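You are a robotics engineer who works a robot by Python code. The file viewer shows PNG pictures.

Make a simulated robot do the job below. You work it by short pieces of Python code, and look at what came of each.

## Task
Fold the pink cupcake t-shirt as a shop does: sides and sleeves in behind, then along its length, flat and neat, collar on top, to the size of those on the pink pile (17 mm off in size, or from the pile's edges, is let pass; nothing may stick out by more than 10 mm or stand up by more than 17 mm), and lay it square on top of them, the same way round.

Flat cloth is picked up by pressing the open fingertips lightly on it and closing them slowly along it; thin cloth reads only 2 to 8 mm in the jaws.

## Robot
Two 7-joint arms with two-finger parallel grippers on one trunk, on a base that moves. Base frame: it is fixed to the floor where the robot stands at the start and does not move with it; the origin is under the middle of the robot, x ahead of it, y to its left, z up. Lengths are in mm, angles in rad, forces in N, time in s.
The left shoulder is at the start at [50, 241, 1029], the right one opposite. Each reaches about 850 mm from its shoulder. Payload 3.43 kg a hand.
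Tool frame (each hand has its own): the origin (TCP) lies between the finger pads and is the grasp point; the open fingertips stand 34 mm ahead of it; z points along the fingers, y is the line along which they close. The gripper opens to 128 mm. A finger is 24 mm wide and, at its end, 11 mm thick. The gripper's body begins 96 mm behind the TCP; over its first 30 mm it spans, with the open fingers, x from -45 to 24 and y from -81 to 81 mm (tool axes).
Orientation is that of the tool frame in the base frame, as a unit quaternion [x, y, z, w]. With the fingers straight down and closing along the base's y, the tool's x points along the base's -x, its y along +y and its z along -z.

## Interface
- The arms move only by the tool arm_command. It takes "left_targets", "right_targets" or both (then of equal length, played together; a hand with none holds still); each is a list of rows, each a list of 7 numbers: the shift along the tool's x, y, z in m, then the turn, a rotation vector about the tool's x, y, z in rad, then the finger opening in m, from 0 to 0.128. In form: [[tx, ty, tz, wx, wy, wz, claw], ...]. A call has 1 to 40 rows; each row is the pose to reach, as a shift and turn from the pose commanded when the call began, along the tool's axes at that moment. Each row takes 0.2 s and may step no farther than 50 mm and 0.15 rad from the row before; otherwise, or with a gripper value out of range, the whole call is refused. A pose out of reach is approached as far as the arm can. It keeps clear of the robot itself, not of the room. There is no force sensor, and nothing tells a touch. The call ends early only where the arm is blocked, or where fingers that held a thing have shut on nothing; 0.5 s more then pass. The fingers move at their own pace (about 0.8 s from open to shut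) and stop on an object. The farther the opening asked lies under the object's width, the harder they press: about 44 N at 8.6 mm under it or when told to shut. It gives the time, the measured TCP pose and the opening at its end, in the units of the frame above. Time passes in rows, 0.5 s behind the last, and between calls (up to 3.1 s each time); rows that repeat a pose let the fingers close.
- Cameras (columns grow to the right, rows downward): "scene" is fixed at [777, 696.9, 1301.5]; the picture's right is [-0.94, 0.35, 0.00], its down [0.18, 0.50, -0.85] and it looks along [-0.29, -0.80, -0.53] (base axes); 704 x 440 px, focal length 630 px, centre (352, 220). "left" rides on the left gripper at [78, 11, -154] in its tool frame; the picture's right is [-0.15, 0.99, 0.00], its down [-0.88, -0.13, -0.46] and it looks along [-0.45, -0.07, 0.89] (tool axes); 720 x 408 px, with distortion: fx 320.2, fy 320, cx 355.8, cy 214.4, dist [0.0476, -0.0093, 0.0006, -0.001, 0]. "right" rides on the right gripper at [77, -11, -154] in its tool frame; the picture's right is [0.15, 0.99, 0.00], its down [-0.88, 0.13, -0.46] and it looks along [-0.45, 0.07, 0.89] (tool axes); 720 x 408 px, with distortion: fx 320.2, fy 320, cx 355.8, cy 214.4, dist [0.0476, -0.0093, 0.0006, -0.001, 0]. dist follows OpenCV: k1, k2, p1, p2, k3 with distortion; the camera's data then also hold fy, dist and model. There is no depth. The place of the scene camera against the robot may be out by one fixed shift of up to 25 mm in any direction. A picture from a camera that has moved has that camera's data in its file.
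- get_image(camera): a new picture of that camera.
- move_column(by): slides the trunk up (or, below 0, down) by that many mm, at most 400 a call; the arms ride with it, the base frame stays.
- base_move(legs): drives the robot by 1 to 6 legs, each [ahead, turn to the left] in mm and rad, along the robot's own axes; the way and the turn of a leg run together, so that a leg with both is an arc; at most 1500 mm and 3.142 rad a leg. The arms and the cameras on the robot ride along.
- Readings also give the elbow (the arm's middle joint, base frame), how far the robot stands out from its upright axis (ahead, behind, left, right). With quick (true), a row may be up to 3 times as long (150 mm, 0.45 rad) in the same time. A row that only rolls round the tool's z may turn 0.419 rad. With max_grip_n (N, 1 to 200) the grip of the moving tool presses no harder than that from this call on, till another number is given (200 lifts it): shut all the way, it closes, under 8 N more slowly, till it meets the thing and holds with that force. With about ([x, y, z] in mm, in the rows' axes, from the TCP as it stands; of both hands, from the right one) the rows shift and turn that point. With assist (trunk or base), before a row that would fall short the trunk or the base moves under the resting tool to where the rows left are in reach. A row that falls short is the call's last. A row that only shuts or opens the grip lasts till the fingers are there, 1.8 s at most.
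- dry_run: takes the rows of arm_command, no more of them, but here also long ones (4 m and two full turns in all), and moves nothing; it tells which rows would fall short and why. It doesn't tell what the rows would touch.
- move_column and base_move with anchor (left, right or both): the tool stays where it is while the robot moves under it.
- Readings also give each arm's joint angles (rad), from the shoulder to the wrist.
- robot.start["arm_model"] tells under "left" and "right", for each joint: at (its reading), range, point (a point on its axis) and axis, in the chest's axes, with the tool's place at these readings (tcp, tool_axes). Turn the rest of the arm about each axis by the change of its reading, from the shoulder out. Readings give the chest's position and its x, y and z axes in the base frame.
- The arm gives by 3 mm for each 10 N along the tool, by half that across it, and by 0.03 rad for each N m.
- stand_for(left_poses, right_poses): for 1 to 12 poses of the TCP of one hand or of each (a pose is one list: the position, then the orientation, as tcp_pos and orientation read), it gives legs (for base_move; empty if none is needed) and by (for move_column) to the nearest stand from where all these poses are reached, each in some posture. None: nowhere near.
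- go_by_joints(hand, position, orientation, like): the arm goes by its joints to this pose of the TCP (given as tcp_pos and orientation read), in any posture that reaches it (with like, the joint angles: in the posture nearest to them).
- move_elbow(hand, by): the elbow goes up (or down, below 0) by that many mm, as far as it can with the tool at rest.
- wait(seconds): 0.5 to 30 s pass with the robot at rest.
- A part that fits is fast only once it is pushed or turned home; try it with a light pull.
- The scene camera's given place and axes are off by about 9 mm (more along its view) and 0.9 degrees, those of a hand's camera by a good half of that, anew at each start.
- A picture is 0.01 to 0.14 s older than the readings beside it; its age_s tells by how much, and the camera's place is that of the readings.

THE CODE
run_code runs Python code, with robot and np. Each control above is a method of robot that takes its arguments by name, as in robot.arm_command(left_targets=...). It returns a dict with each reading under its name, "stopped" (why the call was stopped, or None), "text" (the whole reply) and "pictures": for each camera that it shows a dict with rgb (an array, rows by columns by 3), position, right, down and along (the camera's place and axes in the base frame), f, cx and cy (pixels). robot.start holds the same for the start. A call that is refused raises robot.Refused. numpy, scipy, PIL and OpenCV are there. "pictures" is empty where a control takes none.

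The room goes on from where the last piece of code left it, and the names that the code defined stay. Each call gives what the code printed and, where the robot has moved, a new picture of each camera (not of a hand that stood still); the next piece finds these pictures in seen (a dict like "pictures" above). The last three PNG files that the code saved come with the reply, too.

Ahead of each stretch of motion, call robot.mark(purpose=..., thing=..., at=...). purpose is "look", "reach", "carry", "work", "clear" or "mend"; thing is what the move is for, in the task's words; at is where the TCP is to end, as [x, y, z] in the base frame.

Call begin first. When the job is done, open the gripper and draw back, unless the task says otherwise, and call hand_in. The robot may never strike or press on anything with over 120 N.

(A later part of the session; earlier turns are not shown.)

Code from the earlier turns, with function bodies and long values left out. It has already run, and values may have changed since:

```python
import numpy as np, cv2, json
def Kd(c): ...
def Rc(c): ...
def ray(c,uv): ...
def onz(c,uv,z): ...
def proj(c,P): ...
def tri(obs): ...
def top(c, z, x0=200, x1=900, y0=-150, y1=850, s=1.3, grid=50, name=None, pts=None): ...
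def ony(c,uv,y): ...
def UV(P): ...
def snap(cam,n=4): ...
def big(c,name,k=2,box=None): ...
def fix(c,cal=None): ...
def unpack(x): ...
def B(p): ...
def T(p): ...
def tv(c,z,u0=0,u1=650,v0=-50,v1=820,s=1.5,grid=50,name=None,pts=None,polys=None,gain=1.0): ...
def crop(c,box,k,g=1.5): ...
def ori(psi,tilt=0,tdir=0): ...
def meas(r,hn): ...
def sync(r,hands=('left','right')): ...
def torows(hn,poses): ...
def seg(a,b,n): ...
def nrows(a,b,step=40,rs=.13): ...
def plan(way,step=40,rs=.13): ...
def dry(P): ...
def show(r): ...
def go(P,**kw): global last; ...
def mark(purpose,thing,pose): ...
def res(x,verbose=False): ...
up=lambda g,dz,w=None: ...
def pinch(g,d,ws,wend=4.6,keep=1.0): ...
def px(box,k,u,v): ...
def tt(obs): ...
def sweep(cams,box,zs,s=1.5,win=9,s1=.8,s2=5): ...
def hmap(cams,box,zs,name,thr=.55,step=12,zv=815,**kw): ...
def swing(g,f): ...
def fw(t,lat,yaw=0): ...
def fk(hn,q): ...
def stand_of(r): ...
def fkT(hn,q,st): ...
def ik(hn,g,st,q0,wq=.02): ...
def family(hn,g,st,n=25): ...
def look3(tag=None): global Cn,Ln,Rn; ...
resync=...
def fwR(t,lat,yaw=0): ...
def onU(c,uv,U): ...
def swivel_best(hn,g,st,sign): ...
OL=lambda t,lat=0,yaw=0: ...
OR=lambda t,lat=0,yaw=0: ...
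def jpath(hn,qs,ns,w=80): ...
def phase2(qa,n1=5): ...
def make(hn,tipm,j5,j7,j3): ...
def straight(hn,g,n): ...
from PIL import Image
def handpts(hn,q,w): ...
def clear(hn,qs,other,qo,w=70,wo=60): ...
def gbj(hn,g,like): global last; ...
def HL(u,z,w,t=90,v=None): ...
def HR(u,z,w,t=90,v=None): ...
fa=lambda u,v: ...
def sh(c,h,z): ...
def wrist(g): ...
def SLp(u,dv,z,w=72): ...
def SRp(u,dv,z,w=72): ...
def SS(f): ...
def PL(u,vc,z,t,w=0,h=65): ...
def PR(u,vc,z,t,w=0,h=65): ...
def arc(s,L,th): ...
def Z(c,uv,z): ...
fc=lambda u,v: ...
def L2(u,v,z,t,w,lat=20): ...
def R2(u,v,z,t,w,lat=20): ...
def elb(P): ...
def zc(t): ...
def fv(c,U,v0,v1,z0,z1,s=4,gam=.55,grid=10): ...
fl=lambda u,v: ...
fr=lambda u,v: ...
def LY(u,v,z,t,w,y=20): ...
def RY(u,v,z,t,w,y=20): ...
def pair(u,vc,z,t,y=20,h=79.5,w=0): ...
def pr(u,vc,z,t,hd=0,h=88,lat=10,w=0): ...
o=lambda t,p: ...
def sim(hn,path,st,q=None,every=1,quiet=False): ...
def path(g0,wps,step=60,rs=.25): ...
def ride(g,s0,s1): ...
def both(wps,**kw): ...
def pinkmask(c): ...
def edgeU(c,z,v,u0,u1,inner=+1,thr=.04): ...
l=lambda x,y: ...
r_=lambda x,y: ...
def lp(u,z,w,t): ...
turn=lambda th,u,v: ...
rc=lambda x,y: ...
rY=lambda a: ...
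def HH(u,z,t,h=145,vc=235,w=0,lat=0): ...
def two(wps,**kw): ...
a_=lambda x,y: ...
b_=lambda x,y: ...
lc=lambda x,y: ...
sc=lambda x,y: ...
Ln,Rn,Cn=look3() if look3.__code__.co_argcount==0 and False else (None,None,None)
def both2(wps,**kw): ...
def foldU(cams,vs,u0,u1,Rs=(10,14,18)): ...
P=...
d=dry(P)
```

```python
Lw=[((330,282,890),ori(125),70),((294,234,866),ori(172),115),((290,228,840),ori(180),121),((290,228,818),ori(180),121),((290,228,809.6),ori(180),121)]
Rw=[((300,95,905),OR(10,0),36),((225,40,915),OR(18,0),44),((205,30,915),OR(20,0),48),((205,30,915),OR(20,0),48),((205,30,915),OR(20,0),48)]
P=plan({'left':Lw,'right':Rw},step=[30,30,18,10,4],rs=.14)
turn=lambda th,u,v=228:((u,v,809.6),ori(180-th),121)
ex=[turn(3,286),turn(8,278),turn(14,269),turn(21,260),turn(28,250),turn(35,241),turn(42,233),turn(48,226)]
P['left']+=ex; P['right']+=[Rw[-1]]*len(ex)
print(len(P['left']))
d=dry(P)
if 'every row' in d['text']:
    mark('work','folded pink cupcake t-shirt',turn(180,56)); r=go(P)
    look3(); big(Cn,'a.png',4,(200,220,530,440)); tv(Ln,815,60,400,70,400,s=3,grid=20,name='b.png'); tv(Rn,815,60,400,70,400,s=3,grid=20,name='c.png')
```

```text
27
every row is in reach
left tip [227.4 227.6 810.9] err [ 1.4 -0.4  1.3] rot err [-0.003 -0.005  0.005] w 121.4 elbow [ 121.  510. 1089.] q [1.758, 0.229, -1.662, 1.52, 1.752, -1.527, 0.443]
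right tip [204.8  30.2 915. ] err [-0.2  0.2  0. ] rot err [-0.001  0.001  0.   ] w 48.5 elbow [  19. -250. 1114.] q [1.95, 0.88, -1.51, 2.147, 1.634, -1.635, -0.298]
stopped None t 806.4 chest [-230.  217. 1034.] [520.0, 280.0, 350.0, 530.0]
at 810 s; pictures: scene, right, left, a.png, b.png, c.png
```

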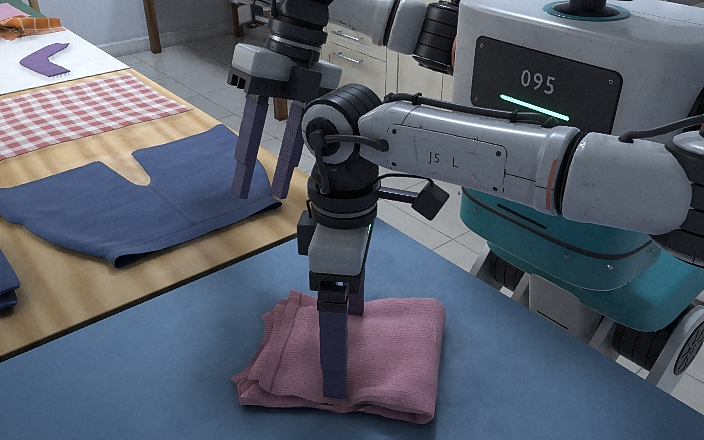

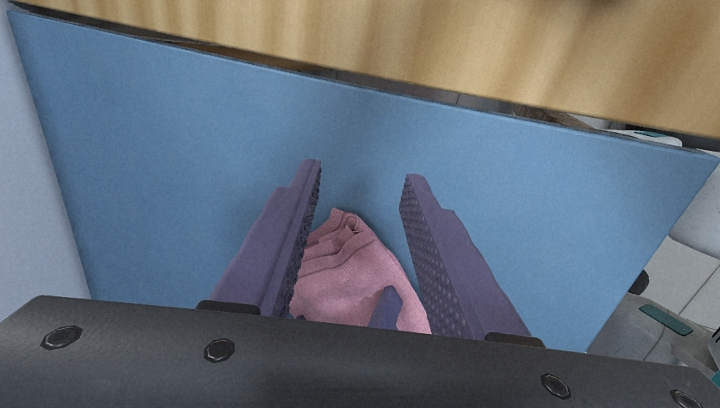

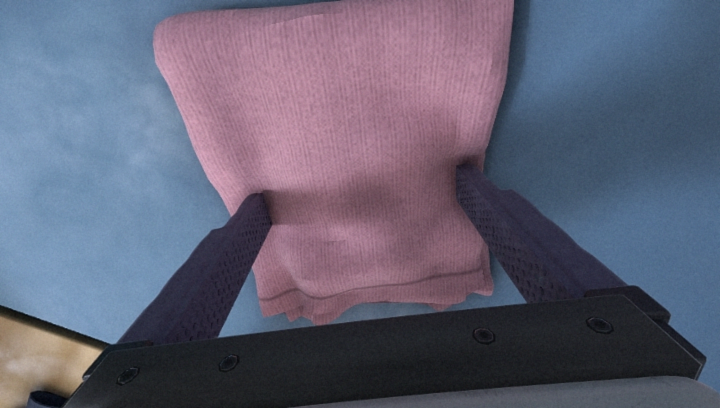

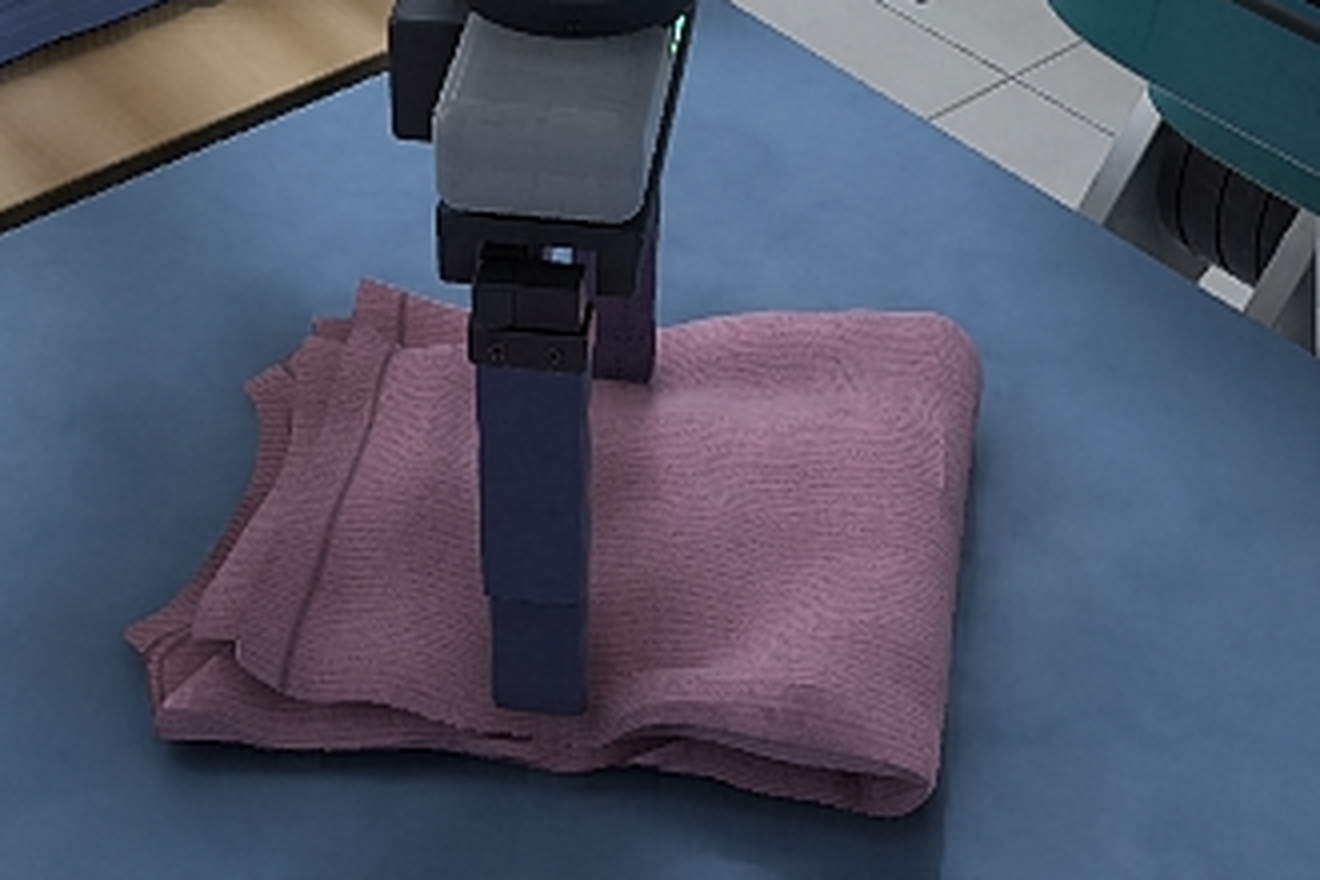

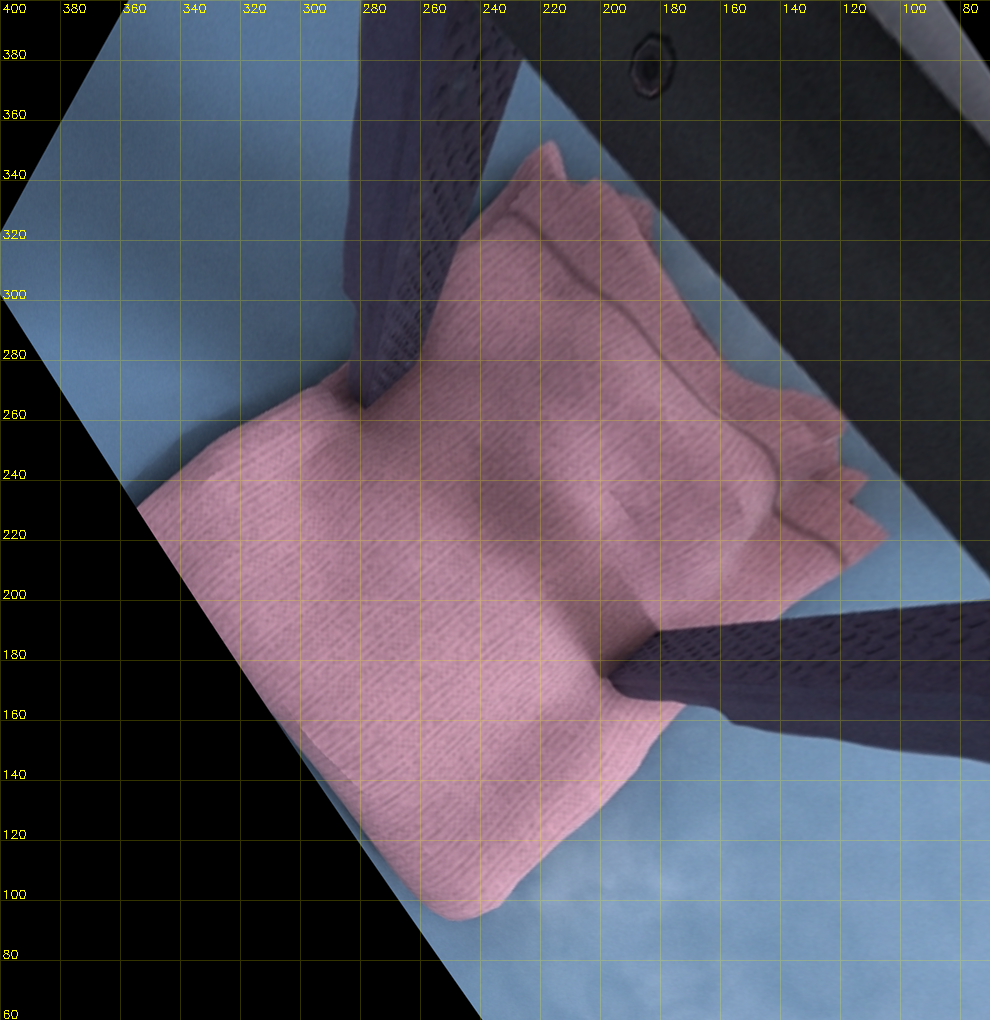

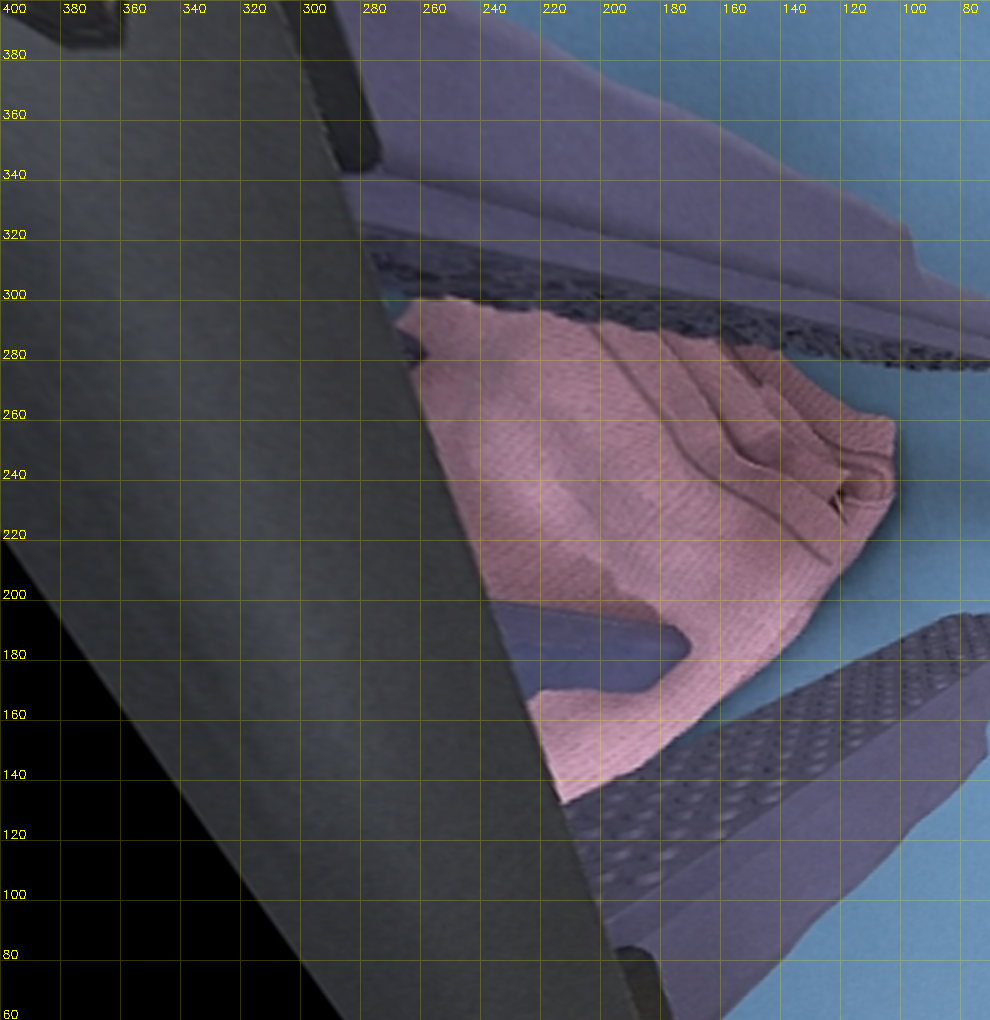

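```python
ths=np.linspace(48,180,20)[1:]; us=np.interp(ths,[48,90,160,180],[226,180,130,112])
L=[turn(t,u) for t,u in zip(ths,us)]+[turn(180,u) for u in np.linspace(112,57,8)[1:]]+[turn(180,57)]
L+=[((57,228,817),ori(0),121),((58,229,836),ori(0),121),((63,234,866),ori(5),112),((72,244,892),ori(12),100)]
P={'left':L}
d=dry(P)
if 'every row' in d['text']:
    mark('work','folded pink cupcake t-shirt',turn(180,57)); r=go(P)
    look3(); big(Cn,'a.png',4,(300,190,630,410)); tv(Ln,815,-100,200,90,380,s=3.3,grid=20,name='b.png')
```

```text
every row is in reach
left tip [ 73.1 244.3 892.8] err [1.1 0.3 0.8] rot err [ 0.     0.002 -0.001] w 100.5 elbow [ 107.  540. 1120.] q [1.852, 0.328, -1.389, 2.03, 1.932, -1.688, -1.19]
right tip [205.   30.1 914.9] err [ 0.   0.1 -0.1] rot err [-0.001  0.001  0.   ] w 48.5 elbow [  19. -250. 1114.] q [1.95, 0.88, -1.51, 2.147, 1.632, -1.634, -0.298]
stopped None t 816.5 chest [-230.  217. 1034.] [470.0, 280.0, 380.0, 530.0]
at 817 s; pictures: scene, left, a.png, b.png
```

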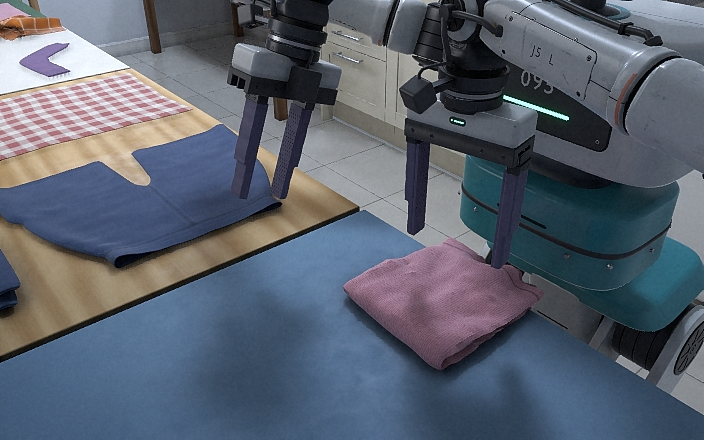

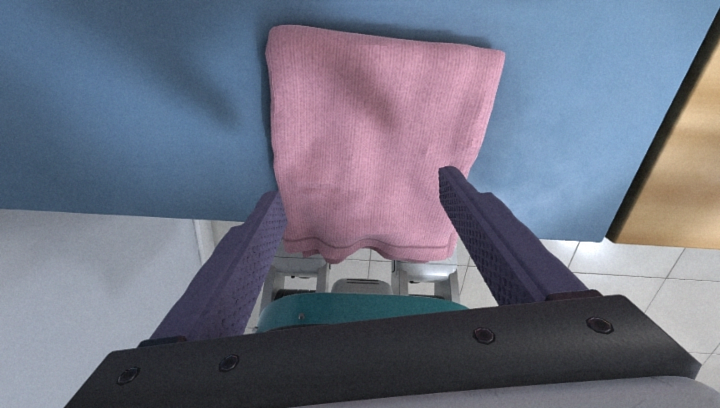

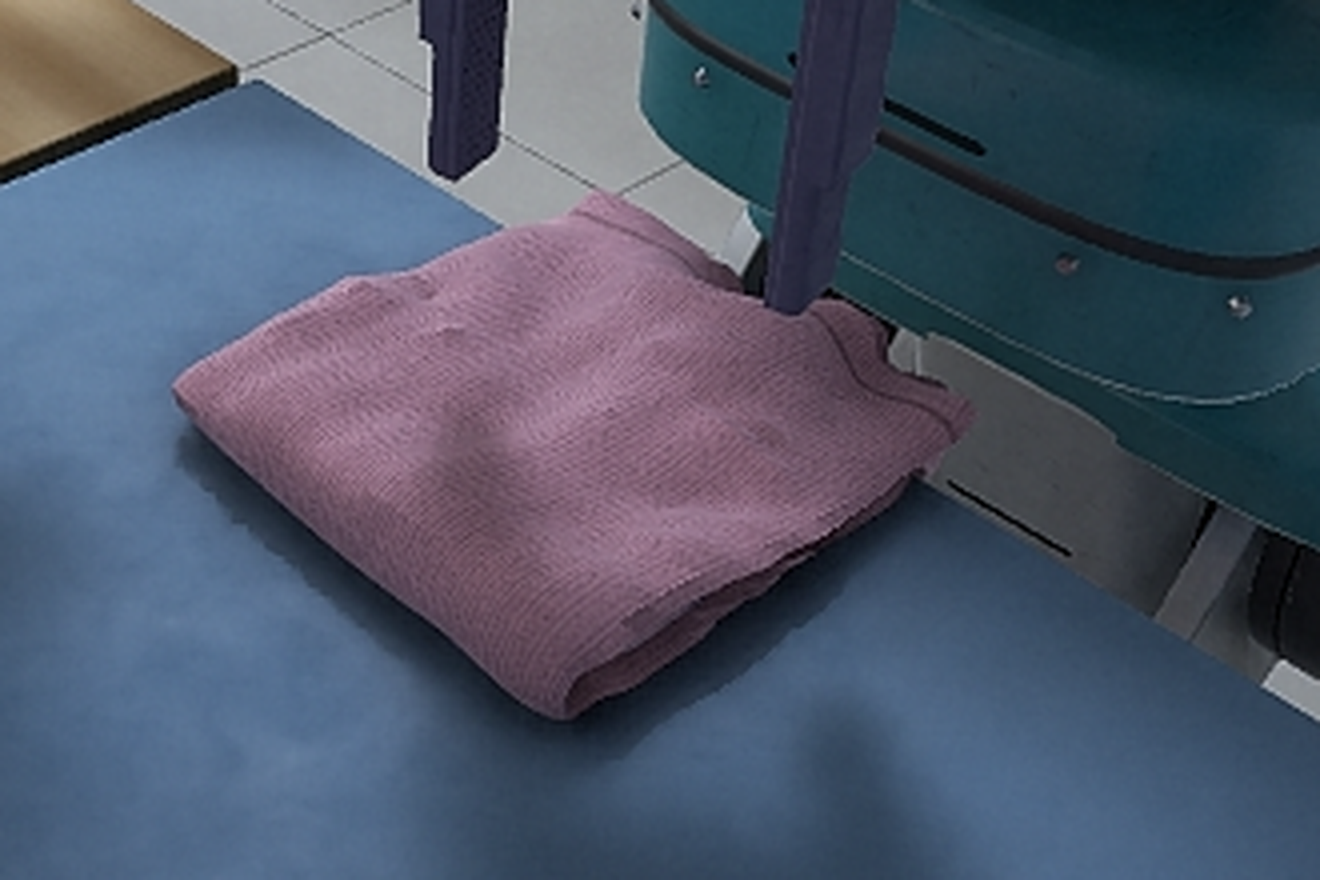

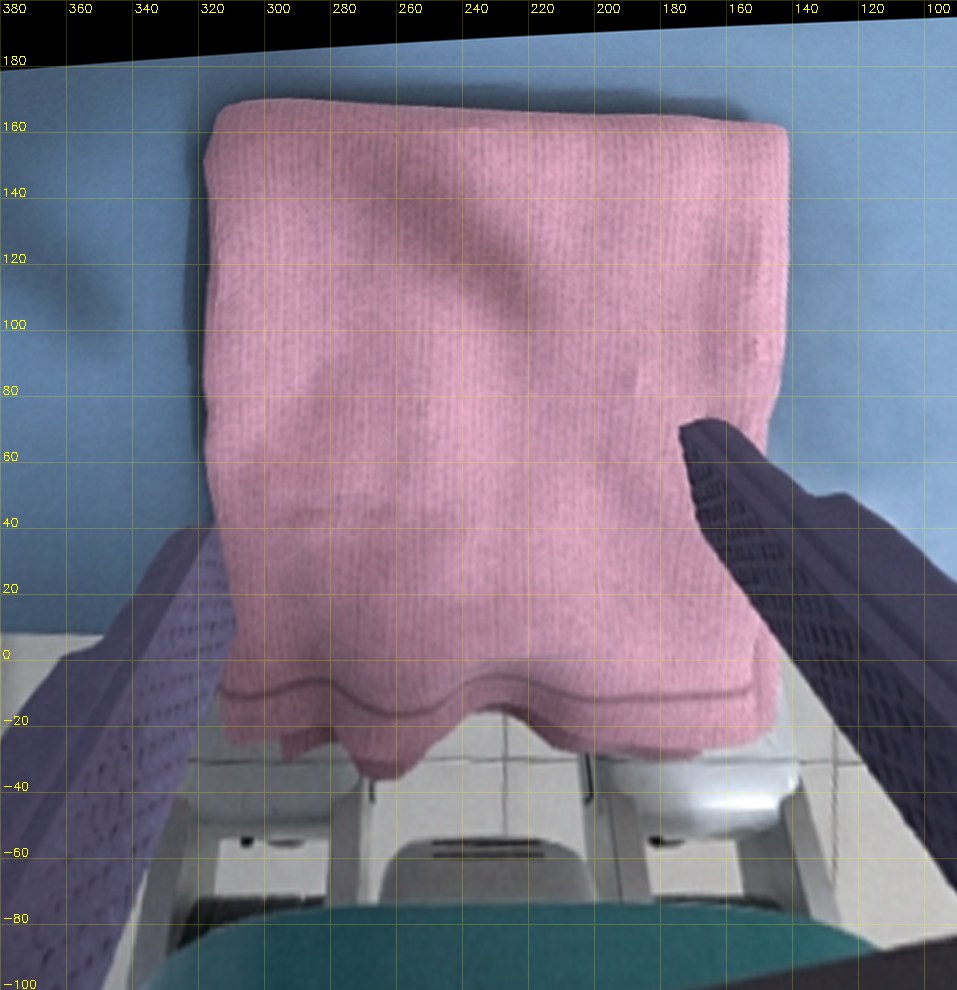

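```python
VL,VR=299,159
P=plan({'left':[((130,290,915),ori(55,15,0),80),HL(220,918,70,35,VL+4)],'right':[HR(212,916,60,26,70),HR(220,918,70,35,VR+4)]},step=35,rs=.14)
d=dry(P)
if 'every row' in d['text']:
    mark('reach','collar end of the folded pink cupcake t-shirt',HL(-7,790,70,90,VL)); r=go(P)
    if not r['stopped']:
        look3(); F_L,F_R,F_C=Ln,Rn,Cn
        r=robot.base_move(legs=[[-380,0]]); last=r; resync(); show(r); print(stand_of(last))
        P=both([(-112,835,76,68),(-78,792,84,90)],step=30,rs=.13)
        d=dry(P)
        if 'every row' in d['text']: go(P)
        look3(); Image.fromarray(np.vstack([fv(Ln,-30,110,360,730,850),fv(Rn,-30,110,360,730,850)])).save('a.png')
        big(Ln,'b.png',4,(260,60,540,310)); big(Rn,'c.png',4,(200,60,480,310))
```

```text
every row is in reach
left tip [221.1 302.4 918.7] err [ 1.1 -0.6  0.7] rot err [ 0.001  0.001 -0.002] w 70.4 elbow [  70.  603. 1144.] q [1.984, 0.548, -1.578, 2.206, 1.372, -1.58, 0.08]
right tip [220.4 162.7 918.3] err [ 0.4 -0.3  0.3] rot err [-0.    -0.001  0.001] w 68.5 elbow [  86. -137. 1149.] q [1.979, 0.438, -1.573, 2.15, 1.37, -1.599, 0.141]
stopped None t 819.4 chest [-230.  217. 1034.] [490.0, 280.0, 440.0, 410.0]
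left tip [-154.7  304.1  918.4] err [0. 0. 0.] rot err [0. 0. 0.] w 70.4 elbow [-307.  603. 1144.] q [1.984, 0.55, -1.578, 2.208, 1.372, -1.58, 0.082]
right tip [-154.   163.8  918. ] err [0. 0. 0.] rot err [0. 0. 0.] w 68.5 elbow [-285. -138. 1148.] q [1.979, 0.44, -1.573, 2.15, 1.368, -1.599, 0.14]
stopped None t 821.9 chest [-605.  214. 1034.] [490.0, 280.0, 440.0, 410.0]
(array([-604.70451654,  214.1371002 , 1033.8       ]), np.float64(0.6382757874435981))
every row is in reach
left tip [-78.6 299.1 792.1] err [-0.6  0.1  0.1] rot err [ 0.001 -0.001  0.   ] w 84.3 elbow [-257.  513.  981.] q [1.445, 0.222, -2.374, 2.028, -0.274, -1.944, 0.702]
right tip [-78.9 159.1 792.2] err [-0.9  0.1  0.2] rot err [ 0.    -0.     0.005] w 84.5 elbow [-244.  -33.  999.] q [1.506, 0.077, -2.424, 1.99, -0.105, -1.99, 0.813]
stopped None t 824.4 chest [-605.  214. 1034.] [530.0, 280.0, 360.0, 320.0]
at 824 s; pictures: scene, right, left, a.png, b.png, c.png
```

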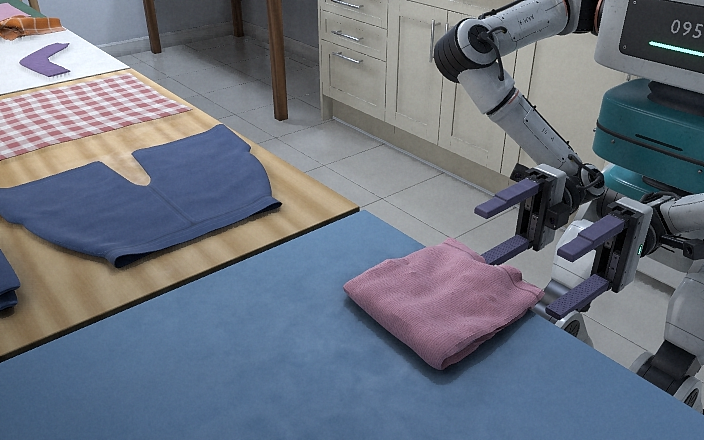

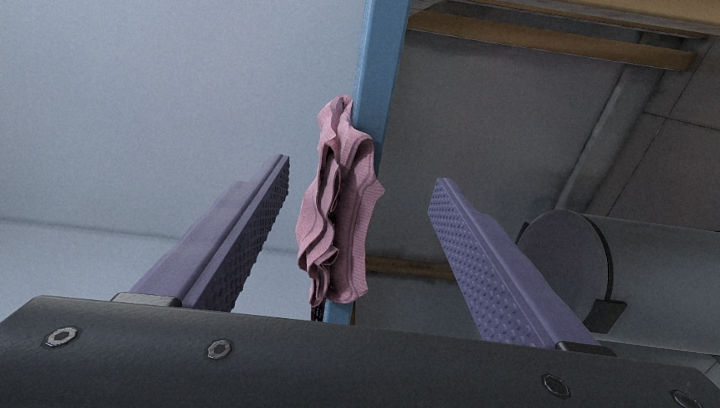

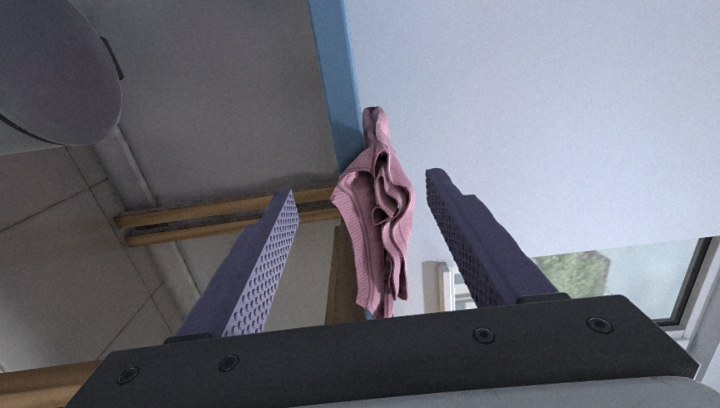

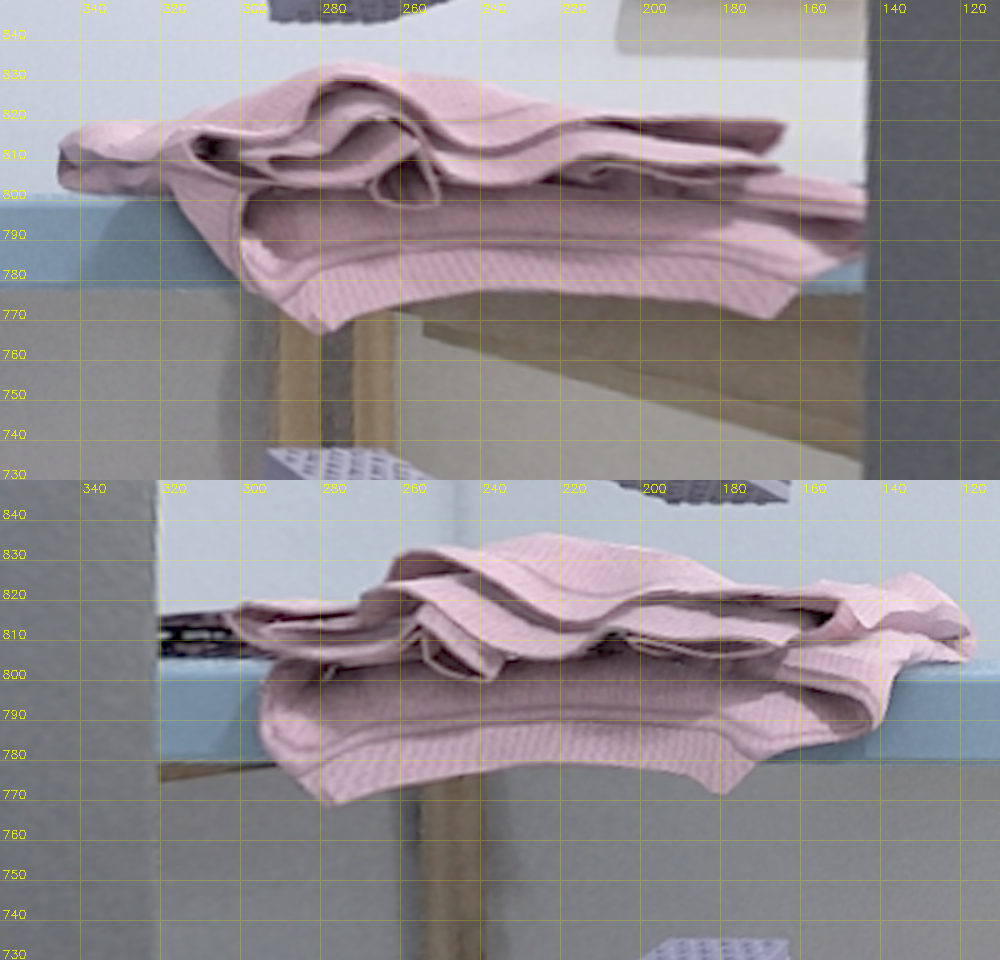

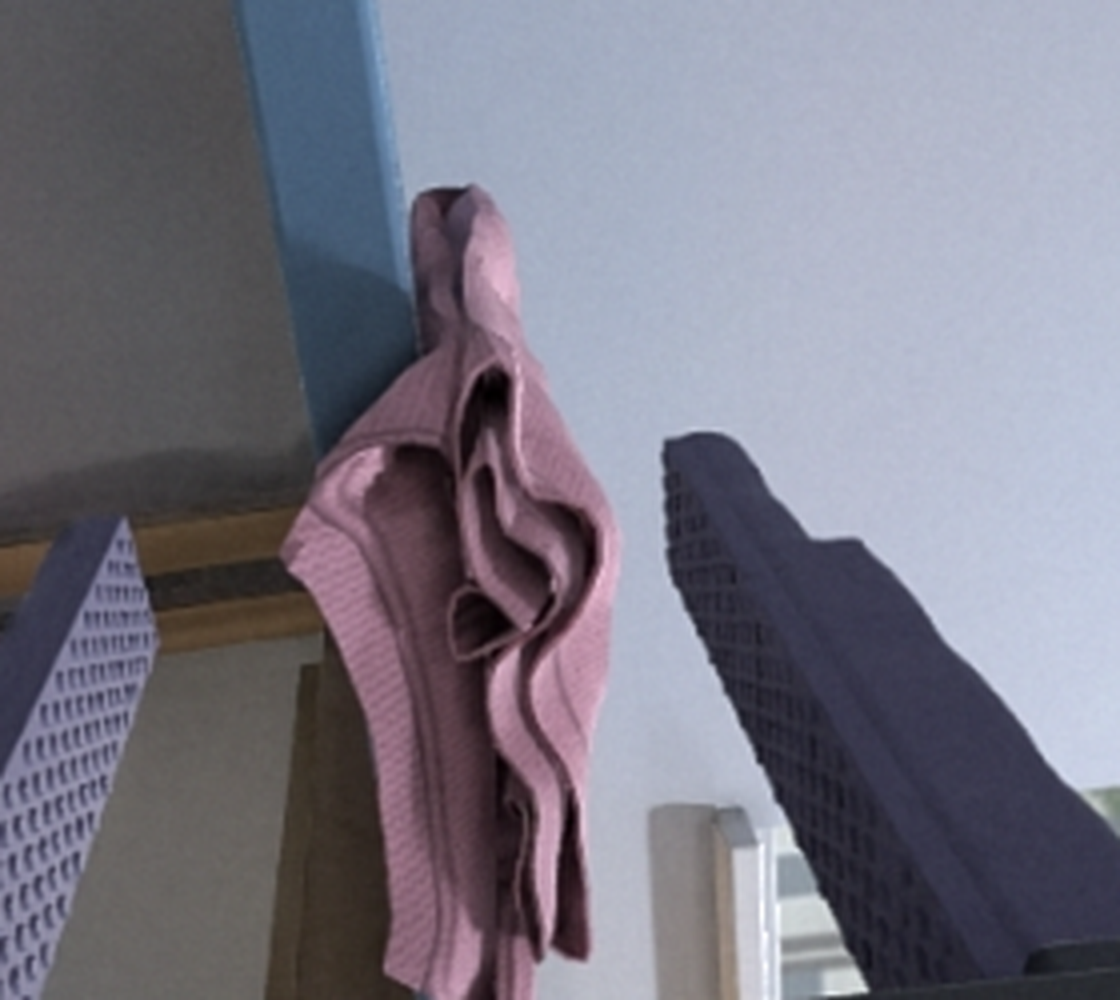

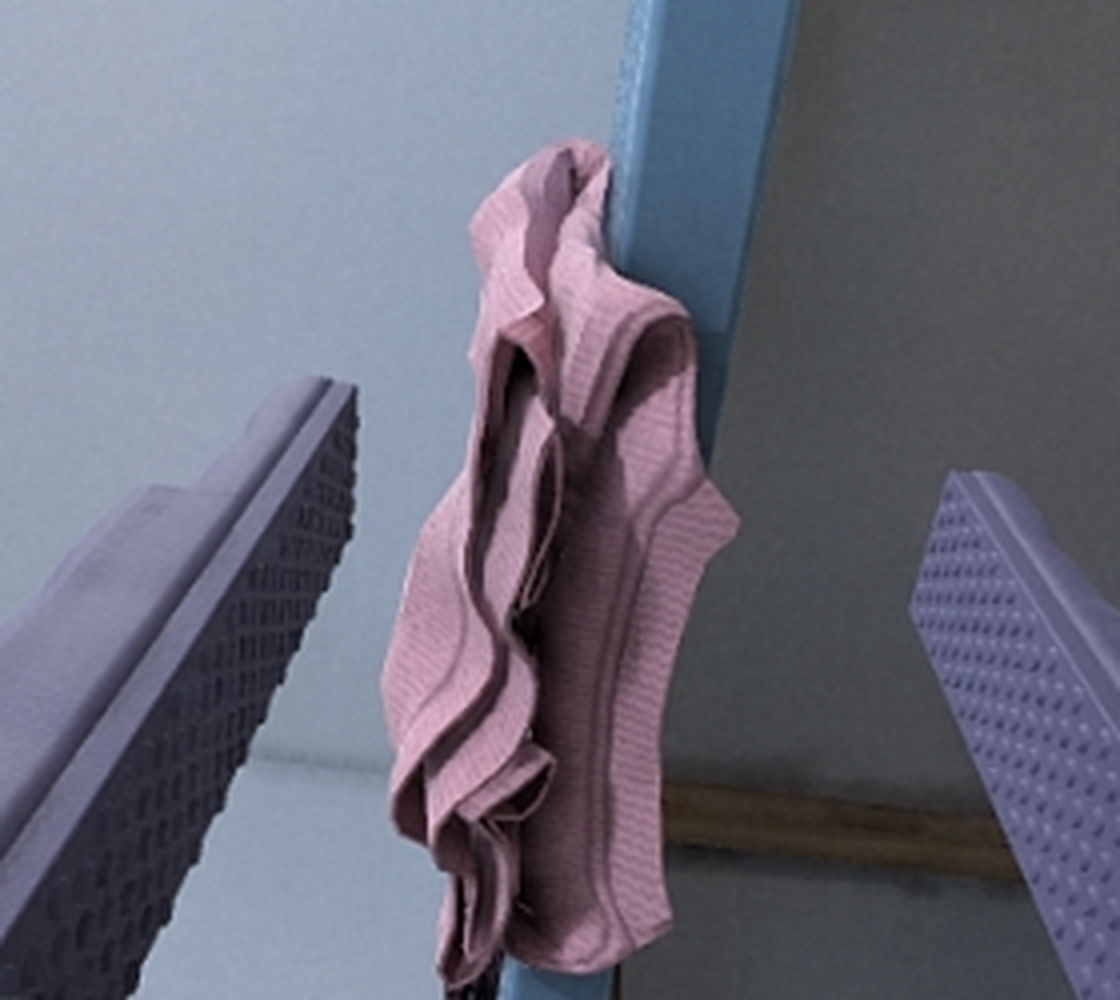

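```python
l=lambda x,y:(260+x/4,60+y/4); r_=lambda x,y:(200+x/4,60+y/4)
for nm,a,b in [('L tip',(281,553),(672,925)),('R tip',(387,975),(742,522)),('L hem corner',(495,366),(452,990)),('R hem corner',(585,958),(505,335))]:
    print(nm,tt([(Ln,l(*a)),(Rn,r_(*b))]))
for nm,c,uv in [('L shoulder',Ln,l(335,452)),('R shoulder',Rn,r_(690,315))]:
    print(nm,[np.round(onU(c,uv,u),0).tolist() for u in (-15,-25,-35)])
print(tt([(Ln,l(335,452)),(Rn,r_(580,972))]))
```

```text
L tip (array([-28.5, 279.6, 767.4]), [[0.6, -0.1], [0.5, 0.2]])
R tip (array([-40. , 175.2, 772.5]), [[-0.2, 0.0], [-0.2, 0.0]])
L hem corner (array([-24.2, 310.3, 815.1]), [[0.5, -0.1], [0.5, 0.1]])
R hem corner (array([-18.7, 153.4, 819.7]), [[-0.3, 0.0], [-0.3, -0.0]])
L shoulder [[[-15.0, 295.0, 780.0]], [[-25.0, 298.0, 781.0]], [[-35.0, 302.0, 782.0]]]
R shoulder [[[-15.0, 146.0, 786.0]], [[-25.0, 143.0, 787.0]], [[-35.0, 141.0, 787.0]]]
(array([-26.3, 298.6, 783.9]), [[3.2, -0.6], [2.7, 0.5]])
at 824 s; pictures: none, as the robot has not moved
```

```python
VL,VR=297,160
wps=[lp(-50,747,96,95),lp(-24,749,96,102),lp(-9.5,757,96,105),lp(-9.5,767,92,105),lp(-12,774,86,105),lp(-13,782,78,103),lp(-10,791,68,98),lp(-7.8,797,60,93),lp(-7,801,54,90)]
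P=both(wps,step=[20,14,8,6,6,6,6,6,6],rs=.09)
d=dry(P)
if 'every row' in d['text']:
    mark('reach','collar end of the folded pink cupcake t-shirt',P['left'][-1]); go(P)
    look3(); Image.fromarray(np.vstack([fv(Ln,-35,110,360,750,860),fv(Rn,-35,110,360,750,860)])).save('a.png')
    big(Ln,'b.png',4,(240,60,520,340)); big(Rn,'c.png',4,(220,60,500,340))
```

```text
every row is in reach
left tip [ -7.4 297.1 828.5] err [-0.4  0.1  0.5] rot err [0.001 0.004 0.003] w 54.4 elbow [-279.  568.  957.] q [1.332, 0.417, -2.018, 1.92, -0.394, -1.628, 0.414]
right tip [ -8.1 159.6 827.9] err [-1.1 -0.4 -0.1] rot err [0.001 0.003 0.004] w 54.2 elbow [-261. -108.  967.] q [1.375, 0.333, -2.066, 1.89, -0.325, -1.686, 0.459]
stopped None t 827.9 chest [-605.  214. 1034.] [600.0, 280.0, 420.0, 390.0]
at 828 s; pictures: scene, right, left, a.png, b.png, c.png
```

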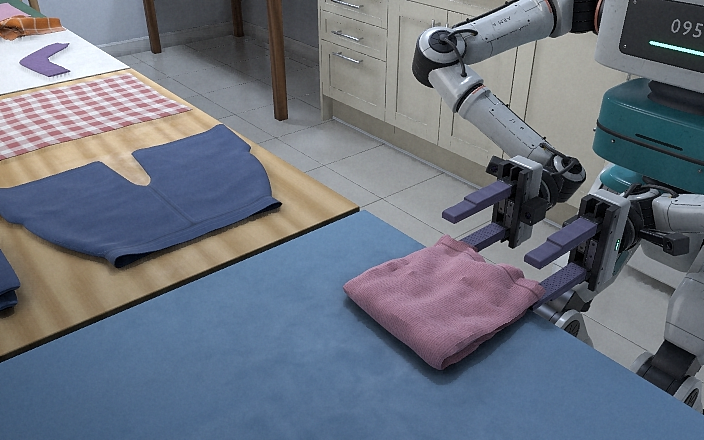

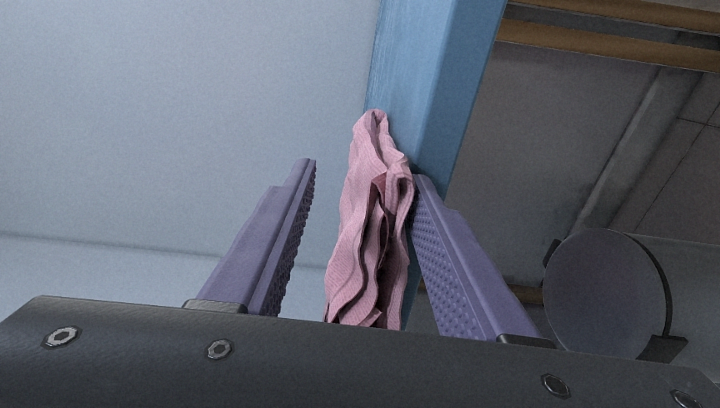

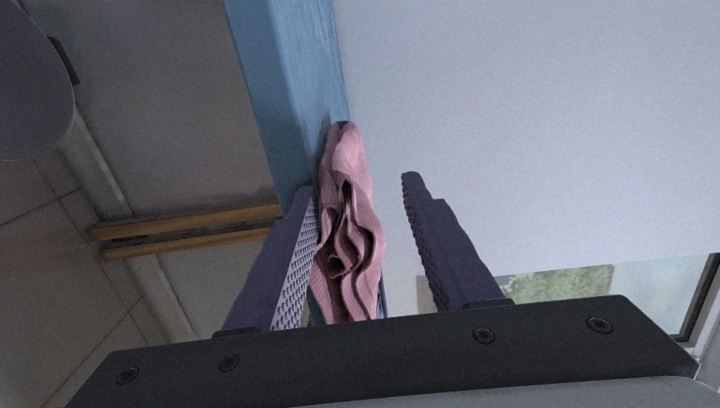

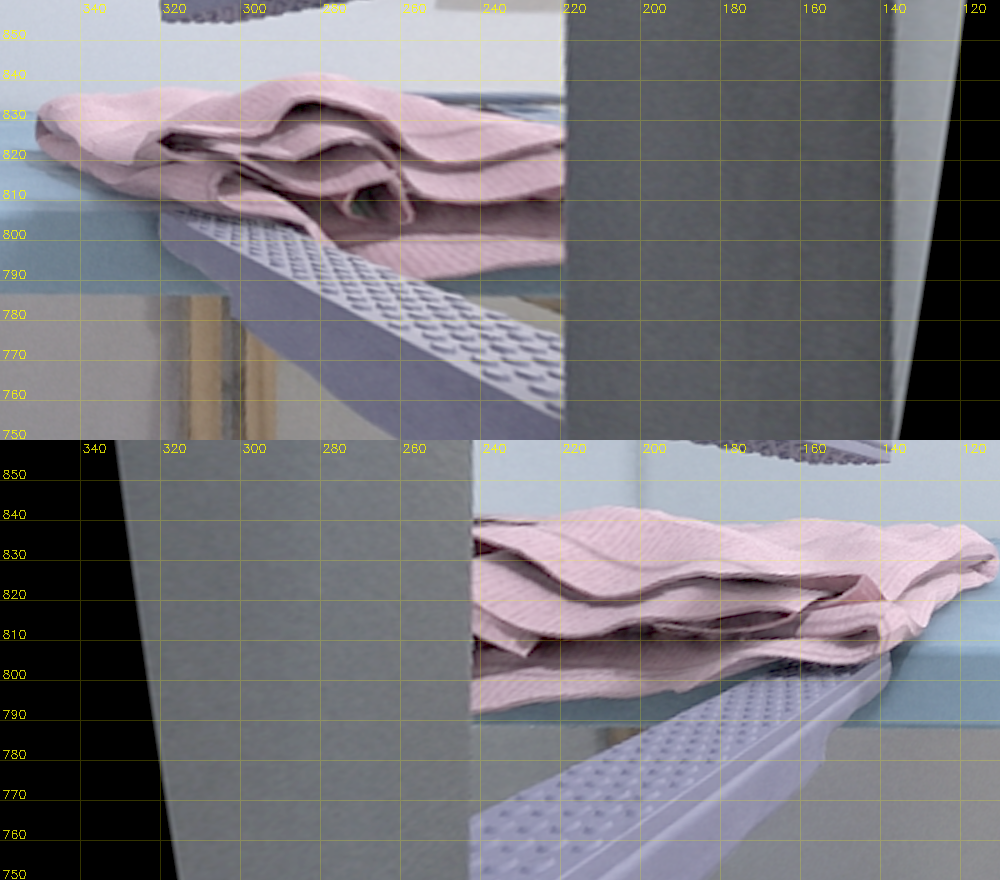

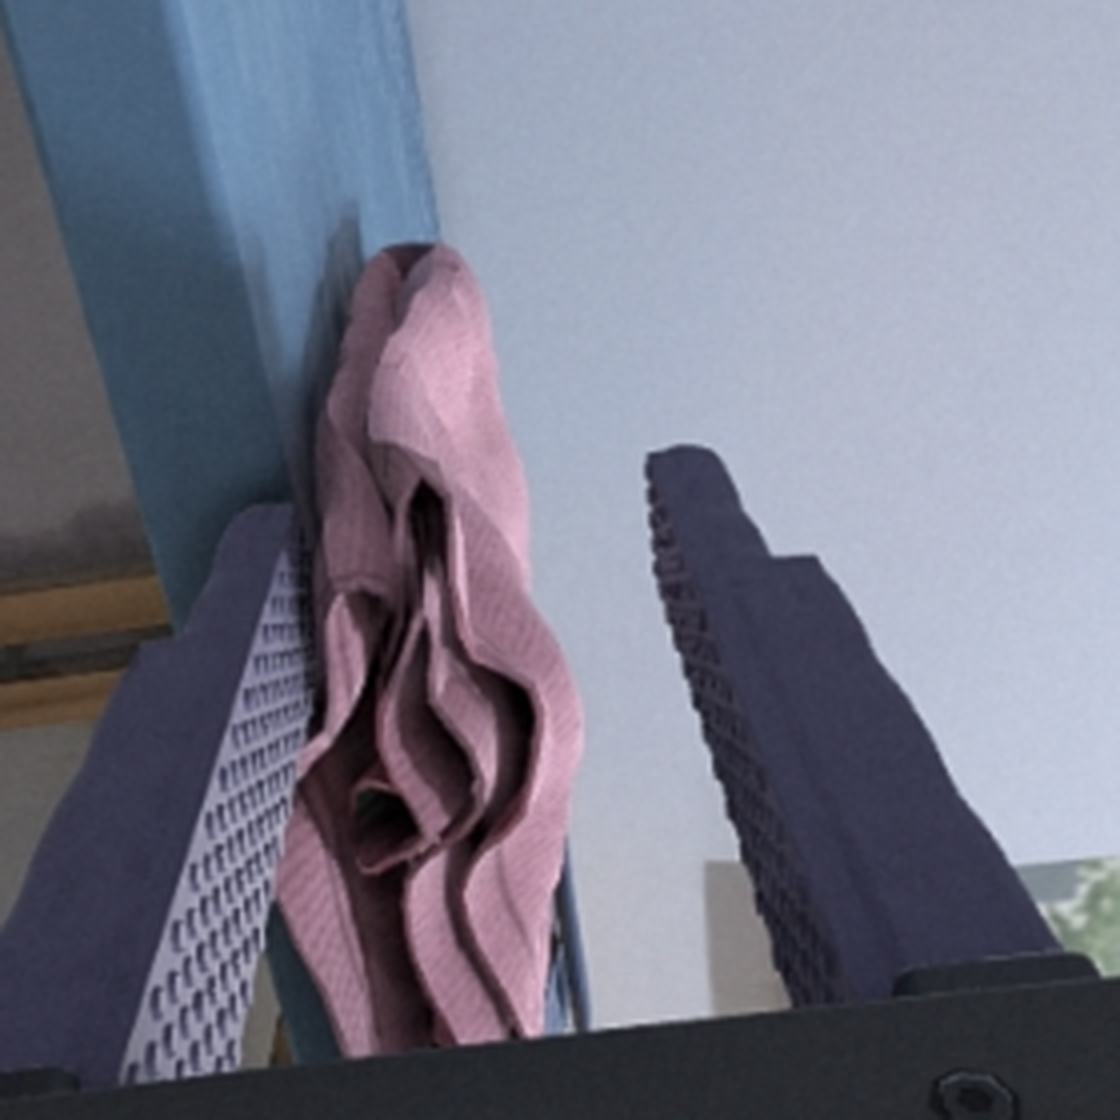

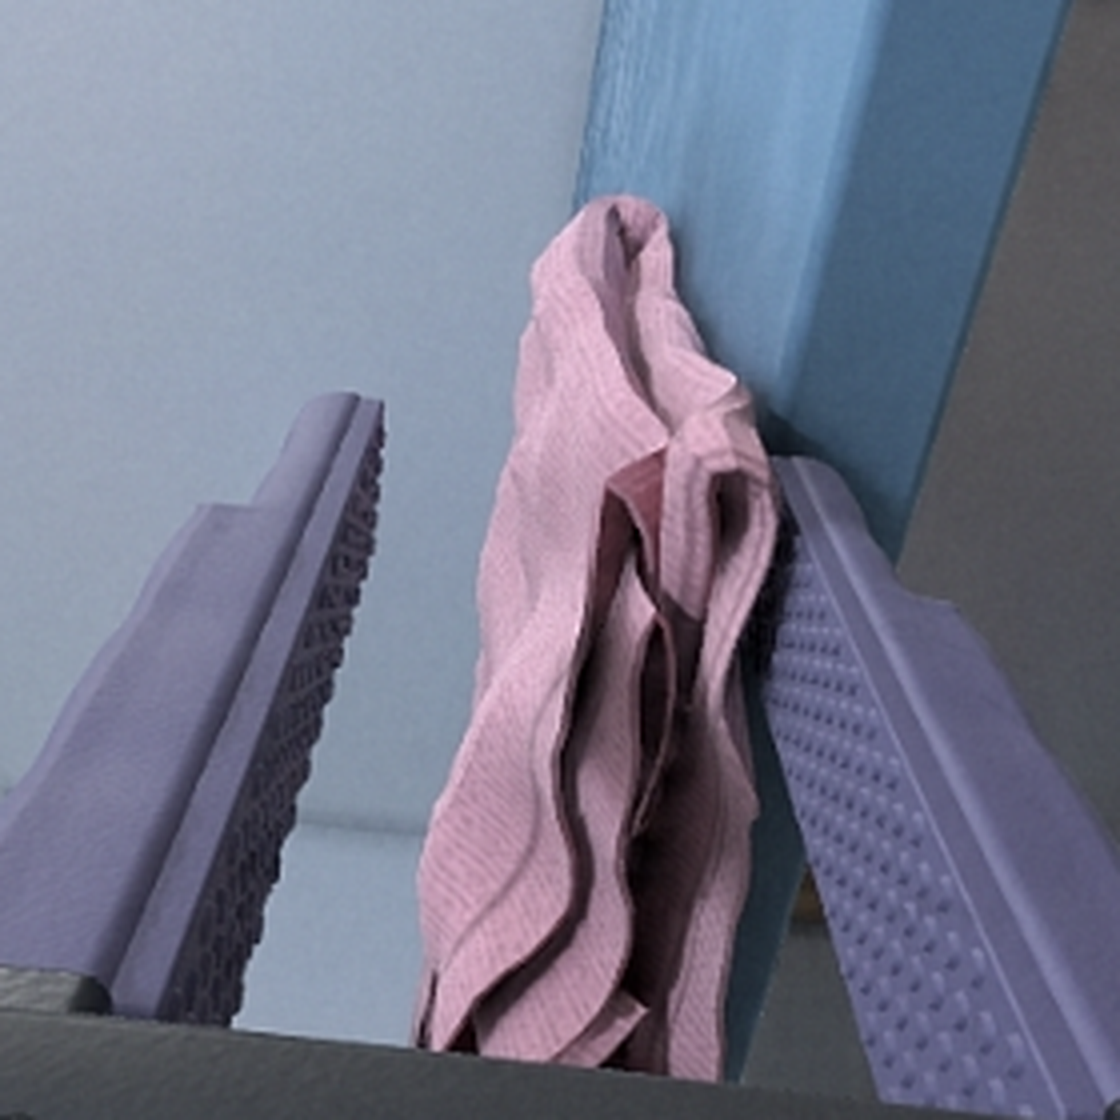

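```python
P={'left':[],'right':[]}
for u,z,w in [(-6.3,823,45),(-6.3,818.5,36),(-6.3,814.5,28),(-6.3,810.5,20),(-6.3,807.5,13),(-6.3,806,0),(-6.3,806,0),(-6.3,806,0),(-6.8,812,0),(-6.5,821,0)]:
    P['left'].append(HL(u,z,w,90,VL));P['right'].append(HR(u+.3,z+.4,w,90,VR))
for hn,H,v in (('left',HL,VL),('right',HR,VR)):
    P[hn]+=path(P[hn][-1],[H(u,z,w,t,v) for u,z,w,t in [(2,845,0,80),(22,880,0,64),(52,913,0,48),(78,934,0,37),(100,947,0,30)]],16,.1)
print(len(P['left']))
d=dry(P)
if 'every row' in d['text']:
    mark('work','folded pink cupcake t-shirt',HL(330,828,0,-10,VL)); r=go(P)
    if not r['stopped'] and min(r['left_width'],r['right_width'])>5:
        r=robot.base_move(legs=[[373,0]],anchor='both'); last=r; resync(); show(r); print(stand_of(last))
    look3(); big(Cn,'a.png',3,(260,80,660,400))
```

```text
25
every row is in reach
left tip [ 99.8 297.3 946.2] err [-0.2  0.3 -0.8] rot err [-0.001 -0.002  0.004] w 6.6 elbow [-256.  486. 1103.] q [1.789, 0.15, -1.447, 0.913, 1.286, -1.44, -0.815]
right tip [100.3 159.4 946.7] err [ 0.3 -0.6 -0.3] rot err [-0.002 -0.     0.003] w 6.6 elbow [-250.  -36. 1104.] q [1.791, 0.105, -1.447, 0.874, 1.278, -1.45, -0.796]
stopped None t 834.0 chest [-605.  214. 1034.] [720.0, 280.0, 340.0, 320.0]
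left tip [ 97.  301.3 946.6] err [0. 0. 0.] rot err [0. 0. 0.] w 6.6 elbow [  72.  578. 1154.] q [1.981, 0.429, -1.251, 2.374, 1.695, -1.829, 0.367]
right tip [ 99.1 163.8 947.5] err [0. 0. 0.] rot err [0. 0. 0.] w 6.6 elbow [  91. -109. 1158.] q [1.984, 0.367, -1.26, 2.335, 1.688, -1.845, 0.405]
stopped None t 842.2 chest [-234.  220. 1033.] [390.0, 280.0, 420.0, 400.0]
(array([-234.39168667,  219.74584687, 1032.9       ]), np.float64(1.0915872545403975))
at 843 s; pictures: scene, right, left, a.png
```

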